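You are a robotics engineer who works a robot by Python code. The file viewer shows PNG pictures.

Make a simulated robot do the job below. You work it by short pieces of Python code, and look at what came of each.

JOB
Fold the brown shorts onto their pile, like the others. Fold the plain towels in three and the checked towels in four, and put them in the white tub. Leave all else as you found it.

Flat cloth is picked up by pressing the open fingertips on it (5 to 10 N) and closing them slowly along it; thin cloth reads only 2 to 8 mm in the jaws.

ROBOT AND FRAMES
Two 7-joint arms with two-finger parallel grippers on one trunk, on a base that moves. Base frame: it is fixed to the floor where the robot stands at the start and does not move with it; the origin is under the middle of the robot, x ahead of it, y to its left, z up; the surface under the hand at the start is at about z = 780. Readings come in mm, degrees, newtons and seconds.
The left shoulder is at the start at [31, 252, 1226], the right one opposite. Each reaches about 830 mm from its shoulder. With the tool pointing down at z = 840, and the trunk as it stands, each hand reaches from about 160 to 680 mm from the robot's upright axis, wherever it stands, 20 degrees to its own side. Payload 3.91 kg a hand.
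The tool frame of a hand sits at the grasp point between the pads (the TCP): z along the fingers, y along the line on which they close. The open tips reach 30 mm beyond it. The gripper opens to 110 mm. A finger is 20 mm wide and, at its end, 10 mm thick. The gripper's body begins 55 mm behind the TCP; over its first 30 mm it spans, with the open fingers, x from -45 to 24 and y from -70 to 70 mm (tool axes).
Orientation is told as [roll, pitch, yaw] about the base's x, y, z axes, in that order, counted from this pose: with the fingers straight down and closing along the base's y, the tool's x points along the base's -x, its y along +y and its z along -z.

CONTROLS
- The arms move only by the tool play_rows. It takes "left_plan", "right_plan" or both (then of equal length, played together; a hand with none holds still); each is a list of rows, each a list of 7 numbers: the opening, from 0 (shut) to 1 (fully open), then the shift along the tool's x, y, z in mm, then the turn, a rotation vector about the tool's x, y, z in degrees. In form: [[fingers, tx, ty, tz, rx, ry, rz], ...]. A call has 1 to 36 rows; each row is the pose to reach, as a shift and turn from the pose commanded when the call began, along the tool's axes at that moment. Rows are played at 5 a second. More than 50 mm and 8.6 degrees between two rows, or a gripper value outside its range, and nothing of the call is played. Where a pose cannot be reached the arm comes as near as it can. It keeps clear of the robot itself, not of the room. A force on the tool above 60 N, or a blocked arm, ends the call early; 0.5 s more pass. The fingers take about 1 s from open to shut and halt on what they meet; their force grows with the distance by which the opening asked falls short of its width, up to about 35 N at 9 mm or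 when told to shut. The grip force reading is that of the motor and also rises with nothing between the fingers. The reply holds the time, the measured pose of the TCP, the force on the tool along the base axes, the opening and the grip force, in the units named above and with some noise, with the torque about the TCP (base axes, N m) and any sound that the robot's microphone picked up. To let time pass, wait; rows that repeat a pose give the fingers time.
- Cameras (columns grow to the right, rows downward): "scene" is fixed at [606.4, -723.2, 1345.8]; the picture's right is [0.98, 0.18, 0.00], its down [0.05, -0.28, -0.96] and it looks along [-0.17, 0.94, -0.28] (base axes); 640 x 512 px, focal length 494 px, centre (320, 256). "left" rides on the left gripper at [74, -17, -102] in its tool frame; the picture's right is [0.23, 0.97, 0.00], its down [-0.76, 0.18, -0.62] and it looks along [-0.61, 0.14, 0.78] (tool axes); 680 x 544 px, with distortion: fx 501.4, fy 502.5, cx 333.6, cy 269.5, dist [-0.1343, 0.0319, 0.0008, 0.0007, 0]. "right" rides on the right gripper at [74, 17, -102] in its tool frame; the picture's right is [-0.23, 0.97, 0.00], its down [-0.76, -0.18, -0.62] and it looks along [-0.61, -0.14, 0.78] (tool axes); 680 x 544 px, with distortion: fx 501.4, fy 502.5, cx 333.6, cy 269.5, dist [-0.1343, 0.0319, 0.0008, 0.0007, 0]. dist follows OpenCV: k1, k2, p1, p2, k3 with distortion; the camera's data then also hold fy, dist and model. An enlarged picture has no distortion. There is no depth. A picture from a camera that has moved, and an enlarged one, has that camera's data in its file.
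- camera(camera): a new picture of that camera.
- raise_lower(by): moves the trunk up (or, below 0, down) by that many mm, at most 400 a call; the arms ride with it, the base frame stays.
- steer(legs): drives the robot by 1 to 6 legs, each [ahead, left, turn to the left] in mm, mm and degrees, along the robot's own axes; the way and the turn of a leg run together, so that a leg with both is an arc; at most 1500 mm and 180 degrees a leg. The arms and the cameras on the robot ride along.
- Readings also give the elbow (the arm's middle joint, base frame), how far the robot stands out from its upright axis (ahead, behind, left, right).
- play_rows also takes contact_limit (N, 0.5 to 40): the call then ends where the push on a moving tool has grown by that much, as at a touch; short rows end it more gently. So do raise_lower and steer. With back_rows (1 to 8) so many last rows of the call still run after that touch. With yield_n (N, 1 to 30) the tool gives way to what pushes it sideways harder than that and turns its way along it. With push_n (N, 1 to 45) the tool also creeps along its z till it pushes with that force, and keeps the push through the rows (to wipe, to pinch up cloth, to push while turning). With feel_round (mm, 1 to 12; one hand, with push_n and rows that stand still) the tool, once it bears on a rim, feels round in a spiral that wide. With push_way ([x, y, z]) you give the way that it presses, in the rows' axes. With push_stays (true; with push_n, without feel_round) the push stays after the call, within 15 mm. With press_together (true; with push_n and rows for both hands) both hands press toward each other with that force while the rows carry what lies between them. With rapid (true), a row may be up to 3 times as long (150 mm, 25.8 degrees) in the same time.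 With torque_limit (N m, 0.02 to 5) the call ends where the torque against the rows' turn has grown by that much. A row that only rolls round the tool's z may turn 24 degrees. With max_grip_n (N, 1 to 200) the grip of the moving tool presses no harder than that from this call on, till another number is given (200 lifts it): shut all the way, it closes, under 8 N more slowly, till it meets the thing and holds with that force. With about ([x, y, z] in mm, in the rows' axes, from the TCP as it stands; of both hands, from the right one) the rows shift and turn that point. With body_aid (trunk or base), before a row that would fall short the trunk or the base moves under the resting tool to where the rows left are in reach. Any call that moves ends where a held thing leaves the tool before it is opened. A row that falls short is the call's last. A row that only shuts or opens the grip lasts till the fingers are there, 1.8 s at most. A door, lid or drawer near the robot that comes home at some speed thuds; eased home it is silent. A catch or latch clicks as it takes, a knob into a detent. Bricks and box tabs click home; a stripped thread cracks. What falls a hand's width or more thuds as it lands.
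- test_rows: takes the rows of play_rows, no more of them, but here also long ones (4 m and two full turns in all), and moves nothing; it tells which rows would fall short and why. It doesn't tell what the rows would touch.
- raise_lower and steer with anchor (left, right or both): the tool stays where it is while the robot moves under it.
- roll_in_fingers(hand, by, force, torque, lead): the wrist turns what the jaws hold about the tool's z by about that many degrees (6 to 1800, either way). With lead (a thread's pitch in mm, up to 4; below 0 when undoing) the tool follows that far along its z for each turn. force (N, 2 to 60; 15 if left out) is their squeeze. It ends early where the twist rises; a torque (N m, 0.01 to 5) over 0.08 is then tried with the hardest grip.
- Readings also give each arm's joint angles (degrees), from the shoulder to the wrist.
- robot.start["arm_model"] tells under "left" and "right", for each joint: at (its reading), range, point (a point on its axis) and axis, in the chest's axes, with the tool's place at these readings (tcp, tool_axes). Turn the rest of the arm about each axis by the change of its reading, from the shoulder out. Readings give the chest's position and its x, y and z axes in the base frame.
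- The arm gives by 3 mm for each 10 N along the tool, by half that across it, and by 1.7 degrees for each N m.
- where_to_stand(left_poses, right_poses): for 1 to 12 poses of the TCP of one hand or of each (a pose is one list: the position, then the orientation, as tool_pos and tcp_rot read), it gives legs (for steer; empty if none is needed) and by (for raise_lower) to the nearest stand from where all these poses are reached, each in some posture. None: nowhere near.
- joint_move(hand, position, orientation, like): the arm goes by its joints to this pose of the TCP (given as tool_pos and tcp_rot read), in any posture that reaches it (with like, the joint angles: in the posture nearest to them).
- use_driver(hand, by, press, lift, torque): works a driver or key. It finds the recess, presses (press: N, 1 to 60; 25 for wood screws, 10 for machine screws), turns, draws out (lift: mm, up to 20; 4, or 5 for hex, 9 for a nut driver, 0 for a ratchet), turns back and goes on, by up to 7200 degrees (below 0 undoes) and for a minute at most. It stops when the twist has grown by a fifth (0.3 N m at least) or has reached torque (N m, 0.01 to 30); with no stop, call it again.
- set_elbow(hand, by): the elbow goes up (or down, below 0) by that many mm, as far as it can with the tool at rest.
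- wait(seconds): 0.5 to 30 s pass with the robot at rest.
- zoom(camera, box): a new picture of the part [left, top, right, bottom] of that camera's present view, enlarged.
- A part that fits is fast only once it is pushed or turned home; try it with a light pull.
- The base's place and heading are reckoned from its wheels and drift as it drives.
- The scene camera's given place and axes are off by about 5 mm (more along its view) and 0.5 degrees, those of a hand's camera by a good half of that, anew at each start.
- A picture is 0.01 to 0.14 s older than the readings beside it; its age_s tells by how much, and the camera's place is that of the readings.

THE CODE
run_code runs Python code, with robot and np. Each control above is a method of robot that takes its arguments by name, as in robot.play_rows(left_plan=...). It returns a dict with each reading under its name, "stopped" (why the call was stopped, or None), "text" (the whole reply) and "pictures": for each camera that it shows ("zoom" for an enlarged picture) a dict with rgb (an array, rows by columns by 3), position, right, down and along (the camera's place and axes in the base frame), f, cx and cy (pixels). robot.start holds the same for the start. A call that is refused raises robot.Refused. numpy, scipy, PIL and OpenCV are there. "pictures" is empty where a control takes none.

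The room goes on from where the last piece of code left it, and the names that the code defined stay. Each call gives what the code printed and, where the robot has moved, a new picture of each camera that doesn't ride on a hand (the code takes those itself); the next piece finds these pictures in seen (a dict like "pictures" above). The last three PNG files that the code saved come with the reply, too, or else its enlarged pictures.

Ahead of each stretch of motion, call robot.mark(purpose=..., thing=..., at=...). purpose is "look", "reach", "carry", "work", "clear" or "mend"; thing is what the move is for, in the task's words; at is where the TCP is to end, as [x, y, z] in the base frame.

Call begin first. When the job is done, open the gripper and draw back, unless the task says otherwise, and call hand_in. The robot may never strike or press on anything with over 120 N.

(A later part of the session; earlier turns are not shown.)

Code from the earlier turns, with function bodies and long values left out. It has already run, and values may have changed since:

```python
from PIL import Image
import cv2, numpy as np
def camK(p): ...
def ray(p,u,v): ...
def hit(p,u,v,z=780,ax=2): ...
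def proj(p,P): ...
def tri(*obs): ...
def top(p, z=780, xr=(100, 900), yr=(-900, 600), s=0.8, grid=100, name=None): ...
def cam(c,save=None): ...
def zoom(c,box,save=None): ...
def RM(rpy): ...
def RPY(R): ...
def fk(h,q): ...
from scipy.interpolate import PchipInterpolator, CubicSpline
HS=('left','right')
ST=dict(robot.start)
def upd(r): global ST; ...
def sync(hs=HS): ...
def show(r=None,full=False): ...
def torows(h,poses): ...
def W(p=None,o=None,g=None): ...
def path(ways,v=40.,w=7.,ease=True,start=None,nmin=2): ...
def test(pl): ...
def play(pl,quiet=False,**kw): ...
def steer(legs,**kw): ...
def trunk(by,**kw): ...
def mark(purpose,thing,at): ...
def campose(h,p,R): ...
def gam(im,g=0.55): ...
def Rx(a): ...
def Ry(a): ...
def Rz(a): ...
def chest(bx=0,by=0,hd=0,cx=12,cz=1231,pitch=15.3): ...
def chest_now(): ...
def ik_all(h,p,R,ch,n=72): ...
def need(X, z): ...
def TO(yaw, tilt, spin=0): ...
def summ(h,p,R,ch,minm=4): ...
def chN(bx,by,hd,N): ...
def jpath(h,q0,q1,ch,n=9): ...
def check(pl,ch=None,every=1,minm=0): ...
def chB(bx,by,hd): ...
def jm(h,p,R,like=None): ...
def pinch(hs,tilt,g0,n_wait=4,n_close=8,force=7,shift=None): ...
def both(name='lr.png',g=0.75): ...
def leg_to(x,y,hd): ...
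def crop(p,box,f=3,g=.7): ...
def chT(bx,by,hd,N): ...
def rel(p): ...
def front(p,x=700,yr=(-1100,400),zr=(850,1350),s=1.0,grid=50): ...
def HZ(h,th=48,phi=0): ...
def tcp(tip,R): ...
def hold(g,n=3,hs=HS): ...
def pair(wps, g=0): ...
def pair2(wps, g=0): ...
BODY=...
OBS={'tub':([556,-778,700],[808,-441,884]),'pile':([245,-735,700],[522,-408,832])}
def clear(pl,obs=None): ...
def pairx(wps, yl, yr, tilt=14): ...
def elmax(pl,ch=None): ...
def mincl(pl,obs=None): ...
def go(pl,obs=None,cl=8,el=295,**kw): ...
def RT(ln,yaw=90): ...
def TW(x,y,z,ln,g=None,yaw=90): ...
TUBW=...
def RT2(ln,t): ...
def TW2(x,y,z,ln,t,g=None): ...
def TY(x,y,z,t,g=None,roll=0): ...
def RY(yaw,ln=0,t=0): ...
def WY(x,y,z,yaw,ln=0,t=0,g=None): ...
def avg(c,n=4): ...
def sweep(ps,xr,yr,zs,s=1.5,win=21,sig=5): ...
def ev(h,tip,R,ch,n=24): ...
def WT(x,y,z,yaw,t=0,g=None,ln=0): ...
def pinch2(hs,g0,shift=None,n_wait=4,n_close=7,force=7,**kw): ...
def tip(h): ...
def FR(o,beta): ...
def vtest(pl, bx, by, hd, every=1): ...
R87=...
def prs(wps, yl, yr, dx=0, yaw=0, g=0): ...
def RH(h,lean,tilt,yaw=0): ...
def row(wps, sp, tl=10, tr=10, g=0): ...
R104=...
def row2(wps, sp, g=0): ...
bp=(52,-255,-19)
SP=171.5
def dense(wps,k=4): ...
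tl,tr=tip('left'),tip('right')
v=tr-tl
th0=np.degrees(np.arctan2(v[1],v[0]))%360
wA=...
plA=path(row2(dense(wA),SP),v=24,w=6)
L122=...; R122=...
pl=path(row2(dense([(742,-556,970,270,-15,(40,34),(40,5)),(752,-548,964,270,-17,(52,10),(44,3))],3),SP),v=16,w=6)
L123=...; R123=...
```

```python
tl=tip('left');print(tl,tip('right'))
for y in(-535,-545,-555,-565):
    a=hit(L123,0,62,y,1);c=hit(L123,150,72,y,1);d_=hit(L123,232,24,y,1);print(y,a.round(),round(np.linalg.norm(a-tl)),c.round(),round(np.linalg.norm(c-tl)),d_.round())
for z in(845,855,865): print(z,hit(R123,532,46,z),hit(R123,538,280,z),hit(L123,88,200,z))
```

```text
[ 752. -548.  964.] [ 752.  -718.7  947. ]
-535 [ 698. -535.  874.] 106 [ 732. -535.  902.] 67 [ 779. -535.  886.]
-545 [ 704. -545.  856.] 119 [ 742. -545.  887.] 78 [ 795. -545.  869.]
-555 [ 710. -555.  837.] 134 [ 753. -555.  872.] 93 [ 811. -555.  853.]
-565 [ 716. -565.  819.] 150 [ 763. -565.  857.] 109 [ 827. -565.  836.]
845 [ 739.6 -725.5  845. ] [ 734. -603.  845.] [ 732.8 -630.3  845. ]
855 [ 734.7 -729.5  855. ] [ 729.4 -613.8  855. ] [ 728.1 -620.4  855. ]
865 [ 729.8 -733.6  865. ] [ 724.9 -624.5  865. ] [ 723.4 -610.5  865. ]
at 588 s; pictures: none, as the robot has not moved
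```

```python
w=[(752,-548,964,270,-17,(52,10),(44,3)),(772,-548,958,270,-19,(60,10),(54,3)),(768,-548,944,270,-18,(59,10),(53,3)),(702,-549,940,270,-24,(44,14),(38,4)),(660,-550,920,270,-26,(32,18),(28,5)),(631,-551,886,270,-25,(21,20),(19,5)),(614,-552,852,270,-24,(12,20),(11,5))]
pl=path(row2(dense(w,2),SP),v=14,w=6)
check(pl,every=3);clear(pl,TUBW)
if go(pl,obs=TUBW):
    L124,R124=both(g=0.8)
    Image.fromarray(np.hstack([gam(top(p,z=828,xr=(540,820),yr=(-800,-480),s=2,grid=50),.8) for p in(L124,R124)])).save('t.png')
```

```text
left outermost elbow y / joint margin: -220/14 -221/14 -201/18 -184/21 -173/23 -175/23 -178/22
right outermost elbow y / joint margin: -730/49 -734/50 -755/55 -767/57 -769/52 -760/48 -752/45
left clearance {'near': (31, 17), 'far': (63, 3), 'l': (36, 17), 'r': (198, 3), 'pile': (76, 17), 'bodyz': (908, 17)}
right clearance {'near': (18, 17), 'far': (52, 3), 'l': (232, 3), 'r': (25, 17), 'pile': (67, 17), 'bodyz': (896, 17)}
TEST 18 rows: every row is in reach
elbow max y -173 clearance 18
stopped: None
L [607.9, -541.7, 879.3] [12.6, -19.8, -94.4] F [0.8, -1.3, -1.0] w 1.7 g 34.6 q [110, -1, -89, 62, 74, -65, -8] el [497, -177, 1075]
R [607.5, -724.8, 857.1] [-11.2, -5.0, 90.9] F [1.1, -0.4, 0.0] w 2.0 g 22.0 q [106, 32, -82, 58, 84, -75, -84] el [264, -751, 1066]
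t 592.1 base [50.0, -255.3, -18.9] chest [97.9, -271.5, 1131.1] pitch 28.1 out [730.0, 300.0, 310.0, 470.0] trunk [-386.0, 129.0]
at 592 s; pictures: scene, lr.png, t.png
```

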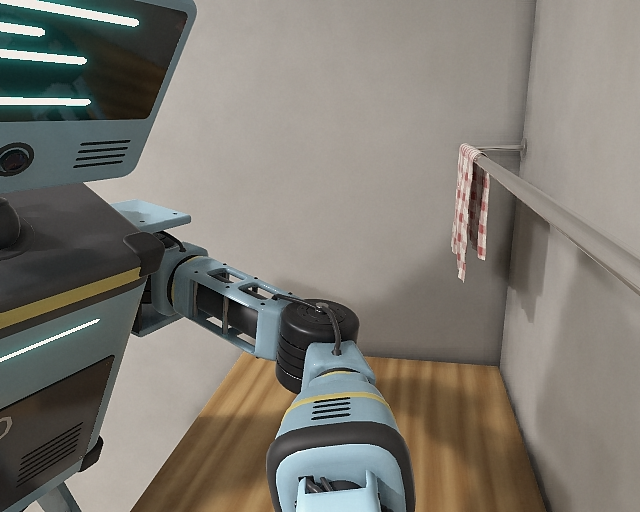

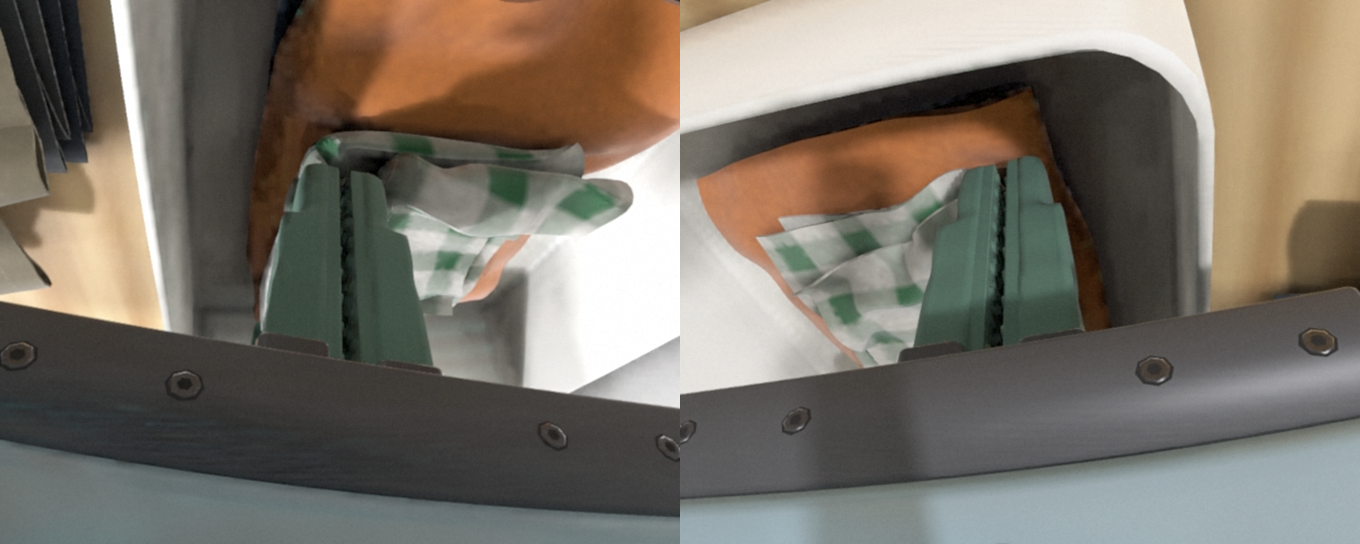

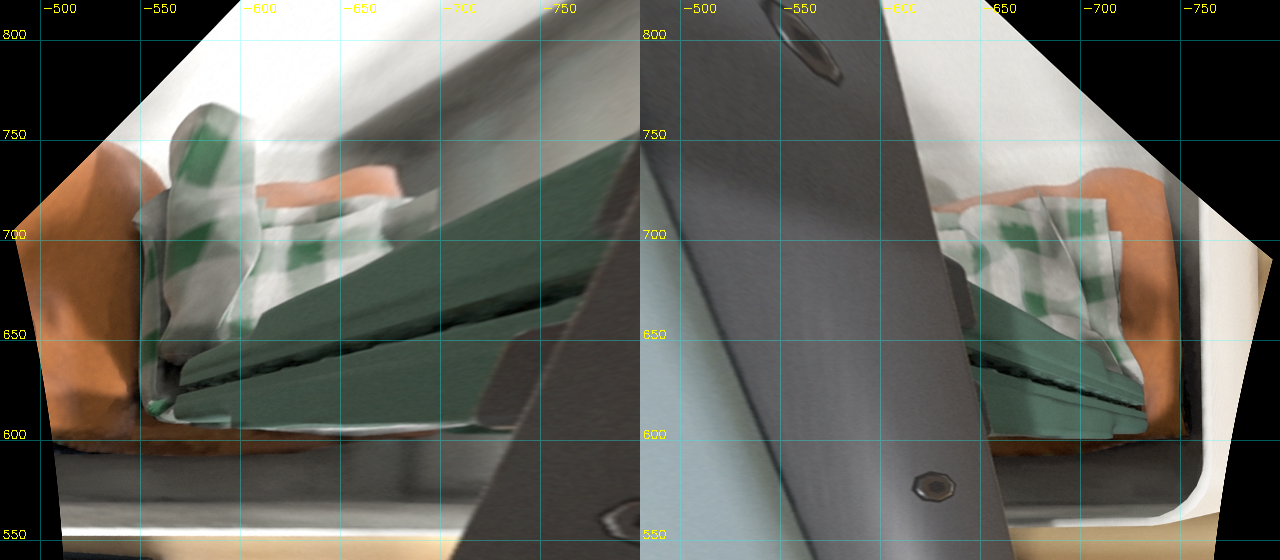

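```python
mark('clear','folded green towel',[640,-720,990])
w=[(612,-552,842,270,-21,(12,20),(11,5),0),(608,-552,840,270,-20,(12,20),(11,5),0.12),(602,-552,841,270,-20,(12,20),(11,5),0.22),(603,-550,875,270,-20,(12,20),(11,5),0.26)]
pl=path(row2(w,SP),v=10,ease=False)
pl_b=path({'left':[WT(640,-480,965,-90,20,0.7,-12)],'right':[WT(655,-690,960,90,2,0.8,-12)]},v=28,start={h:pl[h][-1] for h in HS})
al={h:pl[h]+pl_b[h] for h in HS};clear(al,TUBW)
if go(al,obs=TUBW,cl=5):
    L125,R125=both(g=0.8)
    Image.fromarray(np.hstack([gam(top(p,z=830,xr=(540,820),yr=(-800,-480),s=2,grid=50),.8) for p in(L125,R125)])).save('t.png')
```

```text
left clearance {'near': (19, 1), 'far': (141, 0), 'l': (26, 1), 'r': (209, 3), 'pile': (64, 1), 'bodyz': (896, 1)}
right clearance {'near': (10, 1), 'far': (138, 0), 'l': (236, 0), 'r': (19, 1), 'pile': (59, 1), 'bodyz': (888, 1)}
TEST 14 rows: every row is in reach
elbow max y -106 clearance 10
stopped: None
L [633.7, -469.8, 992.5] [12.7, -19.6, -94.4] F [0.4, -1.5, -1.1] w 76.8 g 0.1 q [119, 12, -83, 75, 80, -76, -10] el [523, -107, 1130]
R [648.7, -690.4, 989.7] [-11.8, -1.9, 90.4] F [0.9, -0.6, -0.3] w 88.4 g 0.1 q [119, 22, -80, 49, 85, -86, -82] el [304, -710, 1134]
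t 595.2 base [50.0, -255.3, -18.9] chest [98.0, -271.4, 1131.3] pitch 28.1 out [770.0, 300.0, 360.0, 420.0] trunk [-386.0, 129.0]
at 595 s; pictures: scene, lr.png, t.png
```

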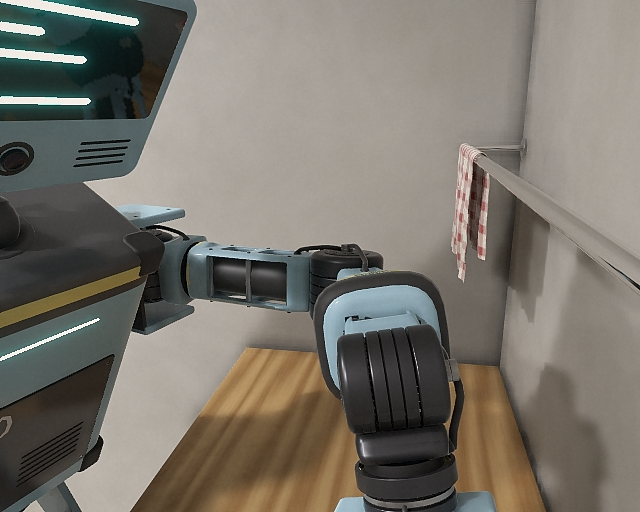

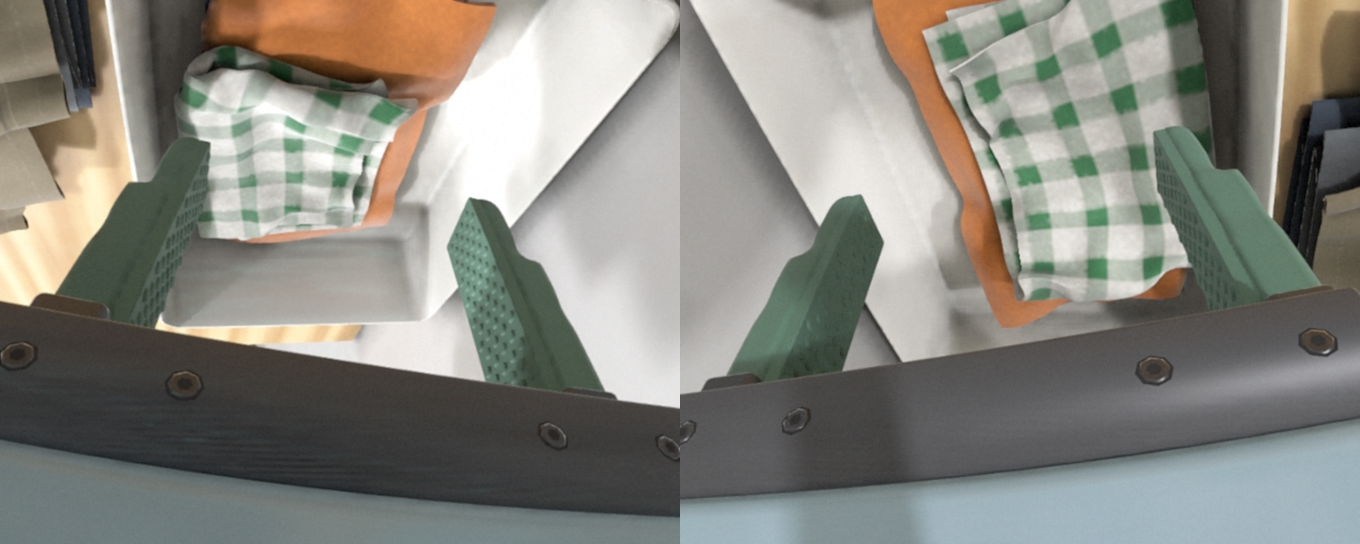

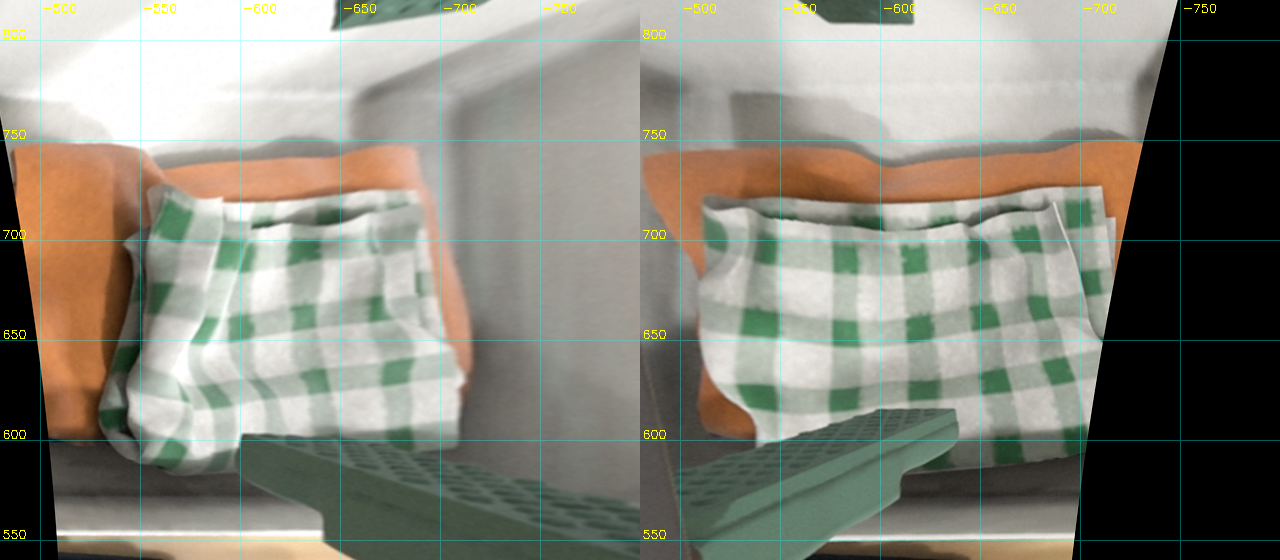

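```python
Sr=zoom('scene',[400,135,560,295]);Image.fromarray(gam(Sr['rgb'],.8)).resize((1100,int(1100*Sr['rgb'].shape[0]/Sr['rgb'].shape[1])),Image.LANCZOS).save('z1.png');print(Sr['rgb'].shape)
Image.fromarray(np.hstack([cv2.resize(gam(R87['rgb'],.7)[80:290,120:310],None,fx=3.5,fy=3.5,interpolation=cv2.INTER_CUBIC),cv2.resize(gam(R104['rgb'],.7)[80:290,120:310],None,fx=3.5,fy=3.5,interpolation=cv2.INTER_CUBIC)])).save('z2.png')
```

```text
(512, 640, 3)
at 595 s; pictures: z1.png, z2.png
```

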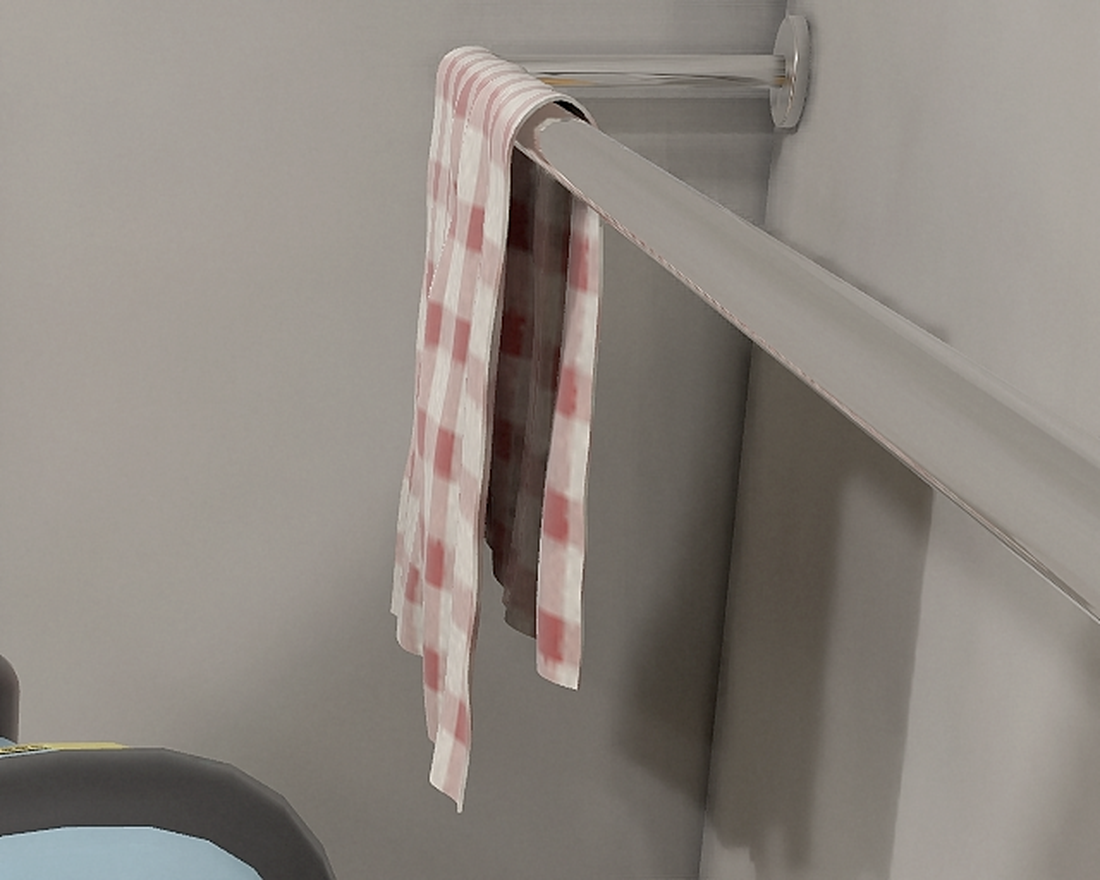

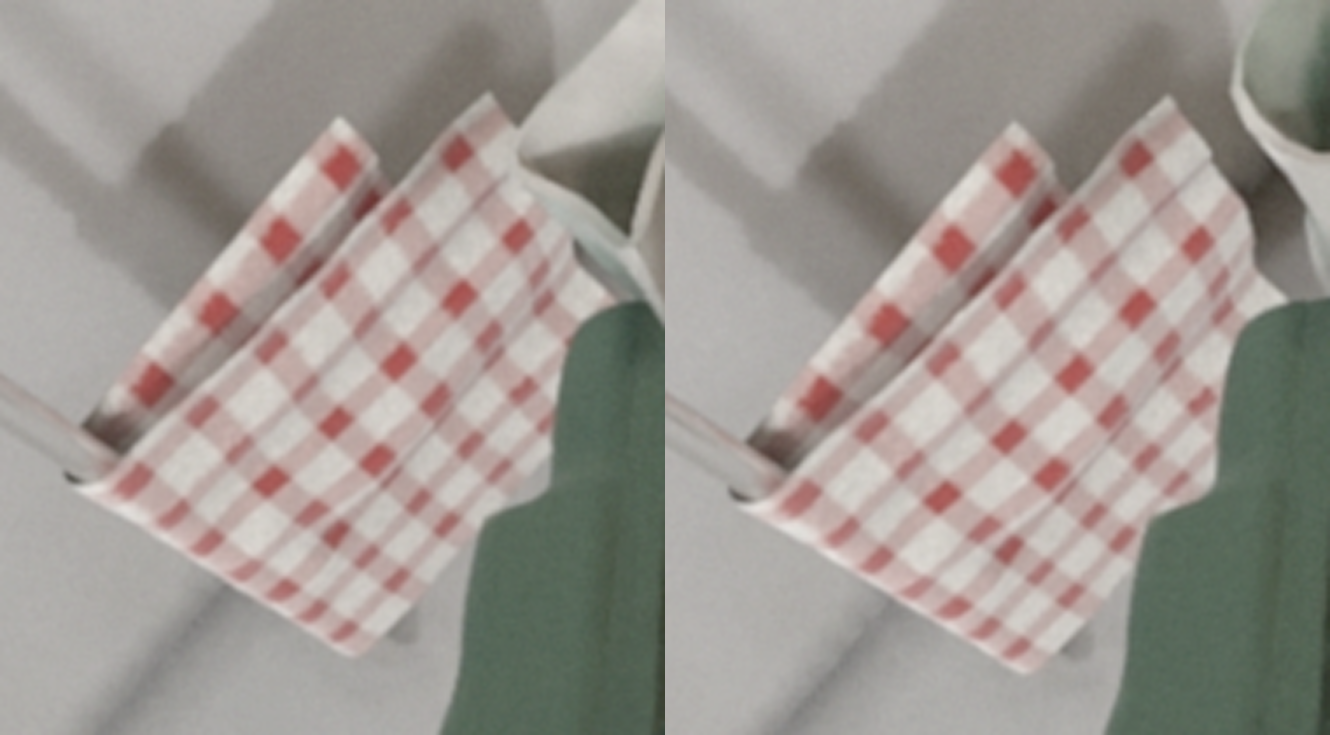

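```python
k=640/1100
print('front right corner',tri((Sr,461*k,811*k),(R104,120+(1170-665)/3.5,80+97/3.5)))
print('back right corner',tri((Sr,578*k,688*k),(R104,120+(1017-665)/3.5,80+122/3.5)))
print('top left',tri((Sr,445*k,55*k),(R104,120+(1030-665)/3.5,80+672/3.5)))
for y in(290,300,313): print(y,hit(Sr,392*k,610*k,y,1))
print('wall',hit(cam('scene'),247,349,779),hit(cam('scene'),500,366,779))
def RB(h,el,yaw,cam_out=True):
    # fingers point forward and up by el, closing in the vertical plane
    s=-90 if (h=='left')==cam_out else 90
    return Rz(np.radians(yaw))@Ry(np.radians(-90-el))@TO(s,0)
def ev2(h,t,R,ch,n=36):
    o,d=ik_all(h,tcp(t,R),R,ch,n);o=[x for x in o if x[2][2]>870]
    if not o or d>630 or d<275: return -99,999,d
    return max(x[1] for x in o),max(x[2][1] for x in o),d
res=[]
for bx in(0,30,60):
  for by in(-250,-220,-190,-160):
    for hd in(10,20,30):
      ch=chB(bx,by,hd)
      for yawL in(15,25):
        RL_=RB('left',35,yawL);RR_=RB('right',35,15)
        tL=np.array([705,280,1080.]);tR=np.array([712,95,1075.])
        e=[ev2('left',tL,RL_,ch),ev2('left',tL-80*RL_[:,2],RL_,ch),ev2('left',np.array([620,200,1230.]),RB('left',-20,yawL),ch),ev2('right',tR,RR_,ch),ev2('right',tR-80*RR_[:,2],RR_,ch)]
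        if min(x[0] for x in e)>5: res.append((max(x[1] for x in e[:3]),bx,by,hd,yawL,[tuple(np.round(x).astype(int).tolist()) for x in e]))
res.sort(key=lambda r:r[0])
for r_ in res[:14]: print(r_)
```

```text
front right corner (array([ 700.4,   82.9, 1069.5]), [0.3, 0.3])
back right corner (array([ 727.7,   63.9, 1115.7]), [0.3, 0.3])
top left (array([ 698.9,  309.5, 1276.6]), [2.0, 2.0])
290 [ 693.3  290.  1076.6]
300 [ 694.1  300.  1074. ]
313 [ 695.2  313.  1070.5]
wall [228.  328.9 779. ] [828.5 354.5 779. ]
(np.float64(265.32481207191074), 60, -250, 30, 25, [(38, 210, 605), (47, 246, 558), (40, 265, 487), (24, -198, 588), (25, -194, 561)])
(np.float64(269.4875668290406), 30, -220, 30, 25, [(29, 198, 623), (40, 246, 577), (38, 269, 509), (29, -184, 579), (30, -180, 549)])
(np.float64(281.40497339984677), 60, -250, 30, 15, [(40, 223, 606), (51, 261, 560), (46, 281, 485), (24, -198, 588), (25, -194, 561)])
(np.float64(285.78210473344075), 60, -220, 30, 25, [(37, 238, 596), (45, 269, 550), (36, 286, 481), (30, -182, 563), (30, -176, 536)])
(np.float64(286.7488616887896), 30, -190, 30, 25, [(28, 226, 616), (38, 268, 570), (37, 287, 505), (34, -171, 556), (34, -182, 526)])
(np.float64(287.5409983645942), 30, -220, 30, 15, [(32, 214, 622), (44, 266, 575), (45, 288, 504), (29, -184, 579), (30, -180, 549)])
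(np.float64(297.52310594546884), 30, -220, 20, 25, [(50, 259, 580), (54, 285, 535), (36, 298, 466), (10, -197, 622), (16, -200, 590)])
(np.float64(299.90848300166397), 0, -190, 20, 25, [(42, 253, 600), (48, 285, 555), (34, 300, 490), (15, -193, 617), (21, -201, 582)])
(np.float64(302.770389389818), 60, -220, 30, 15, [(40, 252, 595), (50, 287, 549), (42, 303, 477), (30, -182, 563), (30, -176, 536)])
(np.float64(303.5158749995421), 30, -160, 30, 25, [(27, 251, 610), (36, 288, 565), (35, 304, 503), (39, -172, 534), (37, -210, 503)])
(np.float64(303.5564503482336), 60, -190, 30, 25, [(36, 263, 588), (44, 291, 543), (35, 304, 477), (35, -166, 540), (34, -217, 512)])
(np.float64(307.9432767432522), 30, -190, 30, 15, [(32, 245, 613), (43, 290, 566), (44, 308, 498), (34, -171, 556), (34, -182, 526)])
(np.float64(310.86694149220784), 60, -220, 20, 25, [(55, 283, 553), (56, 302, 508), (33, 311, 440), (13, -198, 605), (17, -198, 575)])
(np.float64(314.78777199828914), 30, -190, 20, 25, [(48, 283, 572), (51, 306, 528), (31, 315, 463), (18, -184, 599), (22, -183, 566)])
at 595 s; pictures: none, as the robot has not moved
```

```python
def WB(h,x,y,z,el,yaw,g=None,tilt=0):
    R=Rz(np.radians(yaw))@Ry(np.radians(-90-el))@TO(-90 if h=='left' else 90,tilt);return W(tcp([x,y,z],R),R,g)
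def moved(o,b0,b1):
    Rr=Rz(np.radians(b1[2]-b0[2]));return (Rr@(o[0]-[b0[0],b0[1],0])+[b1[0],b1[1],0],Rr@o[1],o[2])
def ymax(pl): return max((p+BODY@R.T)[:,1].max() for p,R,g in pl['left'])
bp=(45,-235,30);ch=chB(*bp);b0=ST['robot x, y, heading']
P1={'left':WB('left',602,121,1010,-20,25,0.65),'right':WB('right',650,-55,1010,-20,25,0.65)}
pl0=path({h:[moved(P1[h],bp,b0)] for h in HS},v=36);check(pl0,every=3);clear(pl0,TUBW);r=test(pl0)
ax=RB('left',35,25)[:,2]
gL=np.array([705,285,1080.]);gR=np.array([706,110,1079.])
ways={'left':[WB('left',*(gL-85*ax),35,25,0.65),WB('left',*gL,35,25,0.65),WB('left',650,265,1110,20,22,0),WB('left',615,215,1200,-10,18,0),WB('left',600,150,1275,-30,15,0)],
      'right':[WB('right',*(gR-85*ax),35,25,0.65),WB('right',*gR,35,25,0.65),WB('right',660,85,1110,20,22,0),WB('right',635,30,1200,-10,18,0),WB('right',630,-40,1275,-30,15,0)]}
pl1=path(ways,v=30,start=P1);check(pl1,ch,every=2);print(elmax(pl1,ch),ymax(pl1));clear(pl1)
al={h:pl0[h][::2]+[moved(o,bp,b0) for o in pl1[h]] for h in HS};r=test(al)
```

```text
left outermost elbow y / joint margin: -103/36 -84/39 -68/41 -53/40 -51/39
right outermost elbow y / joint margin: -725/39 -774/42 -788/35 -779/23 -776/22
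left clearance {'near': (90, 10), 'far': (163, 10), 'l': (79, 0), 'r': (294, 0), 'pile': (150, 10), 'bodyz': (973, 10)}
right clearance {'near': (102, 4), 'far': (158, 0), 'l': (119, 10), 'r': (105, 0), 'pile': (141, 10), 'bodyz': (973, 10)}
TEST 11 rows: every row is in reach
left outermost elbow y / joint margin: 266/38 276/39 277/46 271/49 261/47 250/44 231/39 206/33 257/45 294/54 307/48 307/45 298/46 280/40 257/36 251/35
right outermost elbow y / joint margin: -428/22 -405/28 -382/37 -357/41 -330/37 -307/33 -285/31 -270/30 -286/33 -296/34 -301/28 -315/23 -340/22 -368/18 -392/17 -397/15
306.6663888193575 339.86595845036106
left clearance {'tub': (482, 0), 'pile': (460, 0), 'bodyz': (899, 10)}
right clearance {'tub': (278, 0), 'pile': (282, 1), 'bodyz': (898, 10)}
TEST 36 rows: every row is in reach
at 595 s; pictures: scene
```

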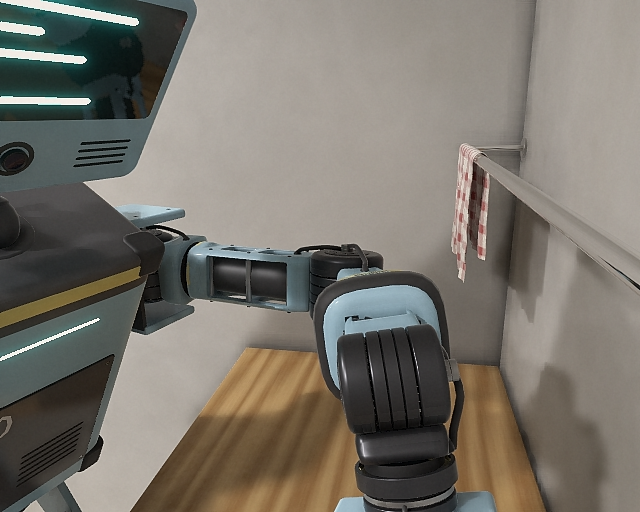

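```python
import inspect, linecache
ks=sorted([k for k in linecache.cache if k.startswith('code')],key=lambda s:int(s[4:]) if s[4:].isdigit() else -1)
s=cam('scene','s.png');z=zoom('scene',[380,160,620,400],'z.png')
print({k:ST[k] for k in ST if k not in('text','pictures')})
print(OBS);print(TUBW)
```

```text
{'stopped': None, 'clock': 595.2, 'left_tool_pos': [633.7, -469.8, 992.5], 'left_tcp_rot': [12.7, -19.6, -94.4], 'left_force': [0.4, -1.5, -1.1], 'left_ft_torque': [0.14, 0.05, 0.01], 'left_width': 76.8, 'left_grasp_force': 0.1, 'left_joint angles': [118.7, 12.1, -82.9, 75.0, 80.3, -75.5, -9.9], 'left_elbow': [523.1, -107.0, 1130.0], 'right_tool_pos': [648.7, -690.4, 989.7], 'right_tcp_rot': [-11.8, -1.9, 90.4], 'right_force': [0.9, -0.6, -0.3], 'right_ft_torque': [0.07, 0.09, 0.1], 'right_width': 88.4, 'right_grasp_force': 0.1, 'right_joint angles': [119.3, 21.9, -80.4, 49.2, 84.6, -86.4, -82.1], 'right_elbow': [303.9, -710.1, 1134.1], 'trunk travel left (down, up)': [-386.0, 129.0], 'robot x, y, heading': [50.0, -255.3, -18.9], 'stands out': [770.0, 300.0, 360.0, 420.0], 'chest position': [98.0, -271.4, 1131.3], 'chest axes': [[0.8352, -0.2851, -0.4703], [0.3231, 0.9464, 0.0], [0.4451, -0.1519, 0.8825]], 'arm_model': {'left': {'at': [155.1, -5.73, 142.71, 29.87, -150.08, -114.8, -13.47], 'range': [[-66.0, 170.0], [-23.0, 147.0], [-147.0, 147.0], [2.0, 144.0], [-164.0, 164.0], [-115.0, 115.0], [-172.0, 172.0]], 'point': [[20.0, 182.0, 0.0], [20.0, 252.0, 0.0], [61.8, 242.0, 90.1], [181.8, 236.8, 291.9], [241.0, 240.7, 375.9], [394.6, 285.3, 510.3], [409.5, 285.4, 457.3]], 'axis': [[0.0, -1.0, 0.0], [-0.907, 0.0, 0.4211], [-0.4189, 0.0999, -0.9025], [-0.5161, 0.7916, 0.3272], [-0.7354, -0.2136, -0.6431], [0.2283, -0.9716, 0.0618], [-0.2707, -0.0024, 0.9627]], 'slides':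 [False, False, False, False, False, False, False], 'tcp': [446.0, 285.8, 327.4], 'tool_axes': [[-0.9627, -0.0037, -0.2707], [-0.0042, 1.0, 0.0013], [0.2707, 0.0024, -0.9627]]}, 'right': {'at': [136.22, 20.54, -64.64, 101.66, -50.66, 114.85, -83.4], 'range': [[-66.0, 170.0], [-23.0, 147.0], [-147.0, 147.0], [2.0, 144.0], [-164.0, 164.0], [-115.0, 115.0], [-172.0, 172.0]], 'point': [[20.0, -182.0, 0.0], [20.0, -252.0, 0.0], [84.7, -287.0, 67.5], [232.9, -343.4, 240.8], [229.9, -260.1, 300.9], [184.2, -72.2, 379.9], [198.9, -72.0, 326.9]], 'axis': [[0.0, -1.0, 0.0], [0.722, 0.0, -0.6919], [0.6479, -0.3509, 0.6761], [-0.7564, -0.401, 0.5167], [-0.2189, 0.8997, 0.3777], [-0.9562, -0.1207, -0.2666], [0.2683, 0.0027, -0.9633]], 'slides': [False, False, False, False, False, False, False], 'tcp': [235.1, -71.7, 196.8], 'tool_axes': [[-0.9633, -0.0059, -0.2683], [-0.0064, 1.0, 0.001], [0.2683, 0.0027, -0.9633]]}}, "right joints allow a turn about the tool's z of": [250.0, -90.0], "left joints allow a turn about the tool's z of": [160.0, -180.0], 'left hand out of reach, approached as far as the arm can': 'row 1', 'the left forearm leant on something, up to 23 N': '', 'stops so far': 1, 'stopped in row 2 (left hand)': 'the arm was blocked (forearm on something outside); the commanded pose is now the measured one', 'the left forearm leant on something, up to 7 N': '', 'the right hand was carried 11.0 mm aside': '', 'left_mean force': [0.88, -0.95, 6.7], 'right_mean force': [1.77, -1.0, 6.81]}
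{'tub': ([556, -778, 700], [808, -441, 884]), 'pile': ([245, -735, 700], [522, -408, 832])}
{'near': ([556, -778, 700], [564, -441, 884]), 'far': ([800, -778, 700], [808, -441, 884]), 'l': ([556, -449, 700], [808, -441, 884]), 'r': ([556, -778, 700], [808, -770, 884]), 'pile': ([245, -735, 700], [522, -408, 832])}
at 595 s; pictures: s.png, z.png
```

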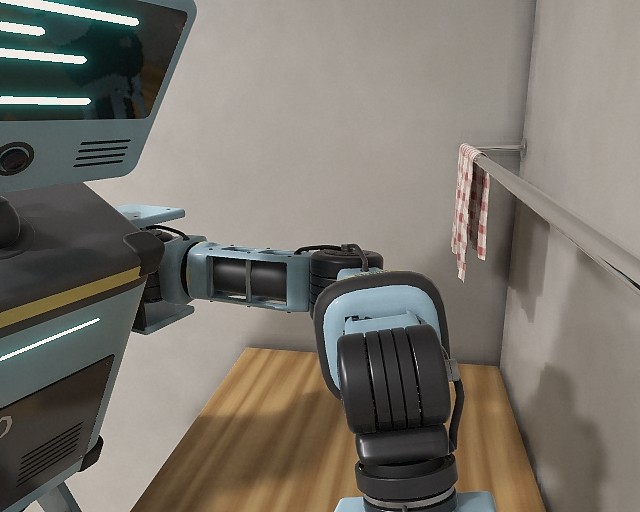

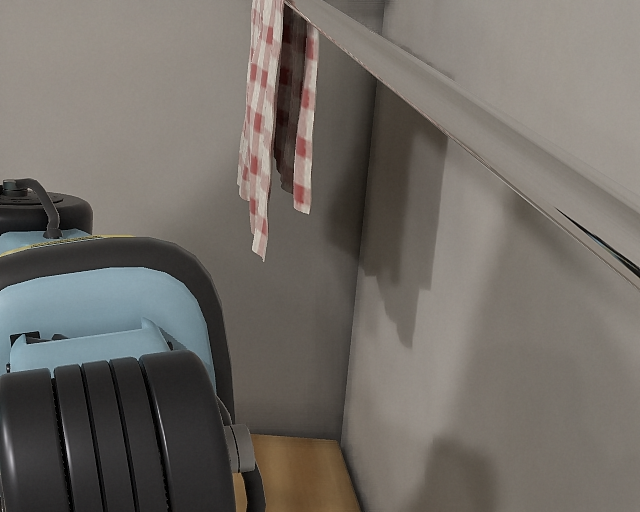

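```python
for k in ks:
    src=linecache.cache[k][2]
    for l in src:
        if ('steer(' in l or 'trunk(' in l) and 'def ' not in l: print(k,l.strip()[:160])
print(robot.start['text'][:1500])
print(BODY.round())
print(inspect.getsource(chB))
print(hit(s,247,349,779),hit(s,131,511,779))
for n in ['R104','R87','L125']: print(n, n in globals())
```

```text
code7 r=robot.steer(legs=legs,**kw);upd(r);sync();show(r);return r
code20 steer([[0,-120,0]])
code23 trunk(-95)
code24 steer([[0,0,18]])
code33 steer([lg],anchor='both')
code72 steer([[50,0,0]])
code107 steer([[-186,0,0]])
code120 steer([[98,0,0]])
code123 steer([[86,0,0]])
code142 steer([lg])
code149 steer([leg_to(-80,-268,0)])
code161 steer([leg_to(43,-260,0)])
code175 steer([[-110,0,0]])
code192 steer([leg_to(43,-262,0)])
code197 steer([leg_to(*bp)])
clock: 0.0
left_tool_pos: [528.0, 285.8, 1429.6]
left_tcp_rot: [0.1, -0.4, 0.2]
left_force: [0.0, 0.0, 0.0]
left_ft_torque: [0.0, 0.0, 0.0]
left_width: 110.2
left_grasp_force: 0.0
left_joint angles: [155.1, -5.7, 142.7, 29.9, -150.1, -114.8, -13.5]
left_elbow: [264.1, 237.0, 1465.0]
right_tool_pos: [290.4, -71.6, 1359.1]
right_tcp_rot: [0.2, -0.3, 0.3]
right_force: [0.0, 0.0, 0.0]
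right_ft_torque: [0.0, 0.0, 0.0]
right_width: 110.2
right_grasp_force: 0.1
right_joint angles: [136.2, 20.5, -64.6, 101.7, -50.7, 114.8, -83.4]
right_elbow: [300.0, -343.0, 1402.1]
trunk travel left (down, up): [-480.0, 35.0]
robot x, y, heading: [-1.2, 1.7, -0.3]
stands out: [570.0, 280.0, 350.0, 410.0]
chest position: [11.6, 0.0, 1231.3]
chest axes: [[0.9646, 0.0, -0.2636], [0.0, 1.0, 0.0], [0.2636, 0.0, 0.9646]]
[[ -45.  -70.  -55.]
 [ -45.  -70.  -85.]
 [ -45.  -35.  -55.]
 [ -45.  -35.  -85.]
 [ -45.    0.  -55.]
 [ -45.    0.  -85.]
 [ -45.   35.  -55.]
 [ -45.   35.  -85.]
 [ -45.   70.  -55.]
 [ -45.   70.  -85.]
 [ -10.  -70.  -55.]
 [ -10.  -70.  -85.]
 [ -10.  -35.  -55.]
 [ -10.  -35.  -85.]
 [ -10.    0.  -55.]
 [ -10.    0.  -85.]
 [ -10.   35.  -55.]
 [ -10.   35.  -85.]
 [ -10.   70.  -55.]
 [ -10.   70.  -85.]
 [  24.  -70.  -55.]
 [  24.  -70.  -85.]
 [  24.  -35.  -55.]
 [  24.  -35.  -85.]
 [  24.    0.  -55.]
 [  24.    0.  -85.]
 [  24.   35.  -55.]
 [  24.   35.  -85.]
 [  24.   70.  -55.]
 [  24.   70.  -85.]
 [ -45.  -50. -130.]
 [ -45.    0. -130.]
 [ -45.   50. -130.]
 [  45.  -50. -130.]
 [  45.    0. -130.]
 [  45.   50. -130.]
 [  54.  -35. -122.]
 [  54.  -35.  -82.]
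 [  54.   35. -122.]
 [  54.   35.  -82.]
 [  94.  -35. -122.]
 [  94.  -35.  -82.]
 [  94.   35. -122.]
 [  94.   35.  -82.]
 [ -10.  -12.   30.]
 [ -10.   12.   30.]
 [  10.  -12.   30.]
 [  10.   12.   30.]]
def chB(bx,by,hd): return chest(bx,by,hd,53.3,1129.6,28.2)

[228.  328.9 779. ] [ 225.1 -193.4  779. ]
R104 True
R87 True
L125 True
at 595 s; pictures: none, as the robot has not moved
```

```python
mark('reach','red checked towel',[684,100,1068])
if go(pl0,obs=TUBW):
    steer([leg_to(45,-235,30)])
    L126,R126=both(g=0.85)
```

```text
TEST 11 rows: every row is in reach
elbow max y -51 clearance 79
stopped: None
L [657.7, -429.6, 1020.8] [69.8, -0.1, -113.8] F [0.4, -1.5, -0.3] w 71.1 g 0.1 q [125, 20, -104, 105, 21, -75, 8] el [528, -57, 1152]
R [557.2, -580.9, 1020.6] [-69.9, -0.2, 66.1] F [1.1, -0.8, -0.3] w 71.4 g 0.1 q [112, 38, -90, 122, 14, -89, 0] el [240, -777, 1091]
t 598.3 base [50.0, -255.3, -18.9] chest [98.0, -271.4, 1131.1] pitch 28.1 out [680.0, 300.0, 400.0, 490.0] trunk [-386.0, 129.0]
stopped: None
L [578.4, 104.9, 1020.5] [69.7, -0.1, -65.2] F [1.6, -1.2, -0.1] w 71.1 g 0.0 q [125, 20, -104, 105, 21, -75, 8] el [213, 253, 1151]
R [625.4, -70.7, 1020.3] [-69.9, -0.2, 114.8] F [1.4, 0.5, 0.0] w 71.4 g 0.1 q [112, 38, -90, 122, 14, -89, 0] el [562, -438, 1091]
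t 600.9 base [46.1, -236.7, 29.9] chest [89.6, -211.4, 1131.2] pitch 28.1 out [680.0, 300.0, 400.0, 490.0] trunk [-386.0, 128.0]
at 601 s; pictures: scene, lr.png
```

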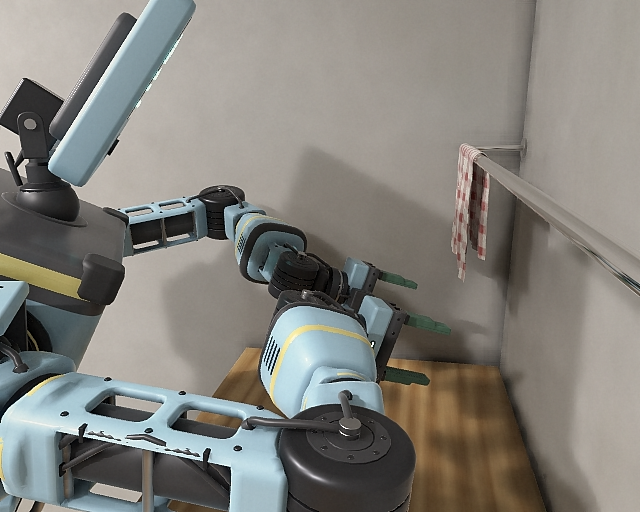

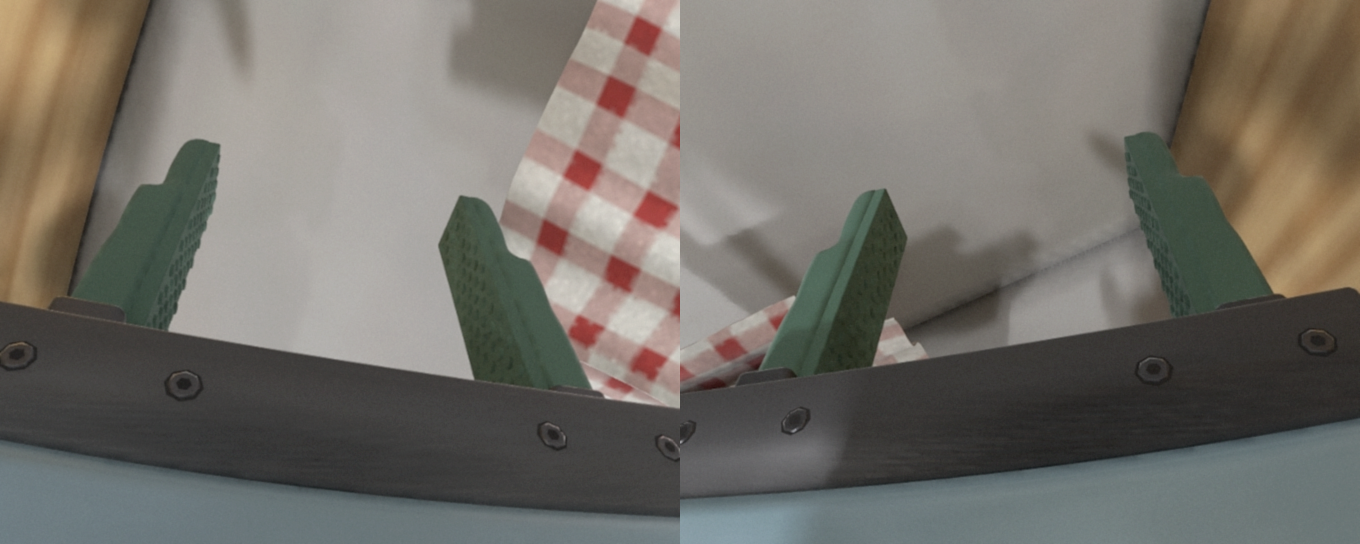

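```python
Sr=zoom('scene',[420,200,520,300]);Image.fromarray(gam(Sr['rgb'],.8)).resize((1000,1000*Sr['rgb'].shape[0]//Sr['rgb'].shape[1]),Image.LANCZOS).save('z1.png');print(Sr['rgb'].shape)
Zr=zoom('right',[170,280,290,376]);Image.fromarray(gam(Zr['rgb'],.8)).save('z2.png');print(Zr['rgb'].shape)
for P in([700,83,1070],[695,310,1071],[728,83,1115]):
    print(P,proj(R126,P).round(),proj(L126,P).round(),proj(Sr,P).round(),proj(Zr,P).round())
for uv in[(597,0),(560,75),(527,145),(503,205)]:
    print(uv,hit(L126,*uv,695,0).round(),hit(L126,*uv,1071,2).round())
ax=RB('left',35,25)[:,2]
gL=np.array([705,285,1084.]);gR=np.array([706,110,1083.])
plP=path({'left':[WB('left',*(gL-85*ax),35,25,0.65)],'right':[WB('right',*(gR-85*ax),35,25,0.65)]},v=32)
check(plP,every=2);print(elmax(plP),ymax(plP));clear(plP);r=test(plP)
```

```text
(512, 640, 3)
(545, 680, 3)
[700, 83, 1070] [224. 318.] [461. 300.] [287. 422.] [311. 213.]
[695, 310, 1071] [286. 412.] [ 662. -173.] [224. 236.] [654. 736.]
[728, 83, 1115] [141. 308.] [536. 322.] [390. 294.] [-164.  161.]
(597, 0) [ 695.  232. 1073.] [ 680.  225. 1071.]
(560, 75) [ 695.  196. 1070.] [ 700.  197. 1071.]
(527, 145) [ 695.  162. 1069.] [ 713.  164. 1071.]
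(503, 205) [ 695.  133. 1069.] [ 707.  133. 1071.]
left outermost elbow y / joint margin: 261/39 270/42 273/48 267/49 252/45 247/44
right outermost elbow y / joint margin: -432/23 -407/28 -378/36 -348/39 -313/34 -304/33
272.92665588184184 310.4779108865842
left clearance {'tub': (478, 0), 'pile': (457, 0), 'bodyz': (903, 9)}
right clearance {'tub': (276, 0), 'pile': (282, 0), 'bodyz': (902, 9)}
TEST 10 rows: every row is in reach
at 601 s; pictures: scene, z1.png, z2.png
```

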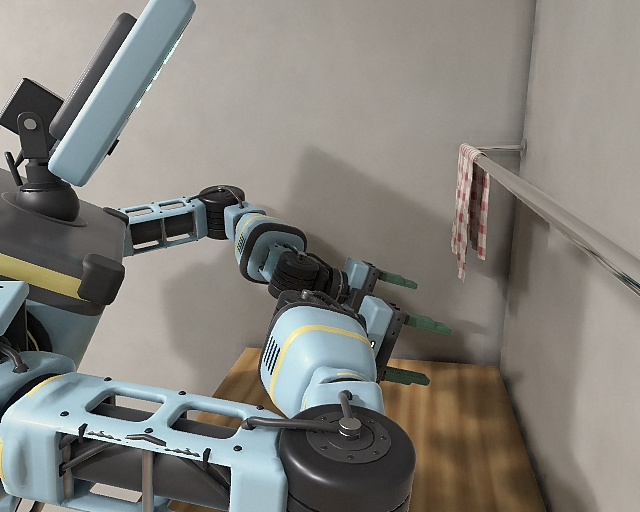

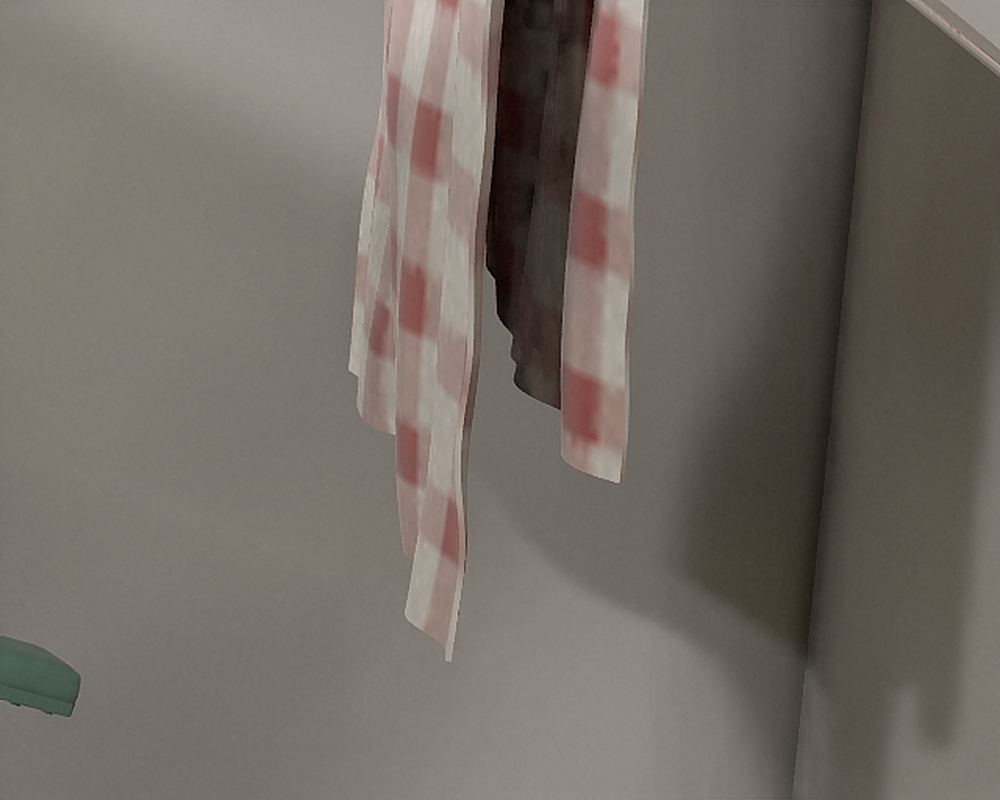

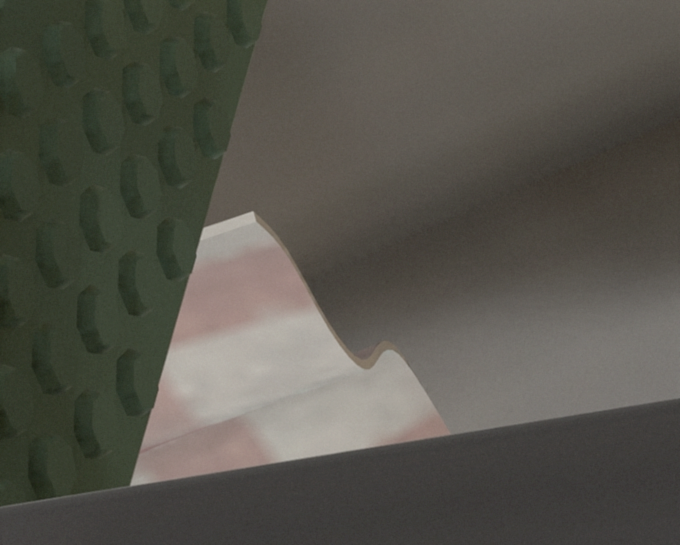

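```python
print(tri((Sr,450*.64,661*.64),(Zr,254,213)))
if go(plP):
    L127,R127=both(g=0.85)
```

```text
(array([ 698.4,   73.1, 1073.6]), [1.0, 1.0])
TEST 10 rows: every row is in reach
elbow max y 273 clearance 120
stopped: None
L [618.9, 245.5, 1018.3] [125.1, 0.2, -65.1] F [0.3, -1.0, -0.1] w 71.1 g 0.1 q [108, 19, -114, 67, -51, -77, 50] el [214, 244, 1056]
R [619.8, 70.5, 1017.8] [-124.9, -0.1, 115.0] F [1.1, 0.3, -0.2] w 71.4 g 0.0 q [103, 8, -108, 77, -47, -94, 24] el [517, -277, 1029]
t 603.4 base [46.0, -236.6, 30.0] chest [89.1, -211.0, 1131.7] pitch 28.0 out [790.0, 300.0, 410.0, 340.0] trunk [-386.0, 128.0]
at 603 s; pictures: scene, lr.png
```

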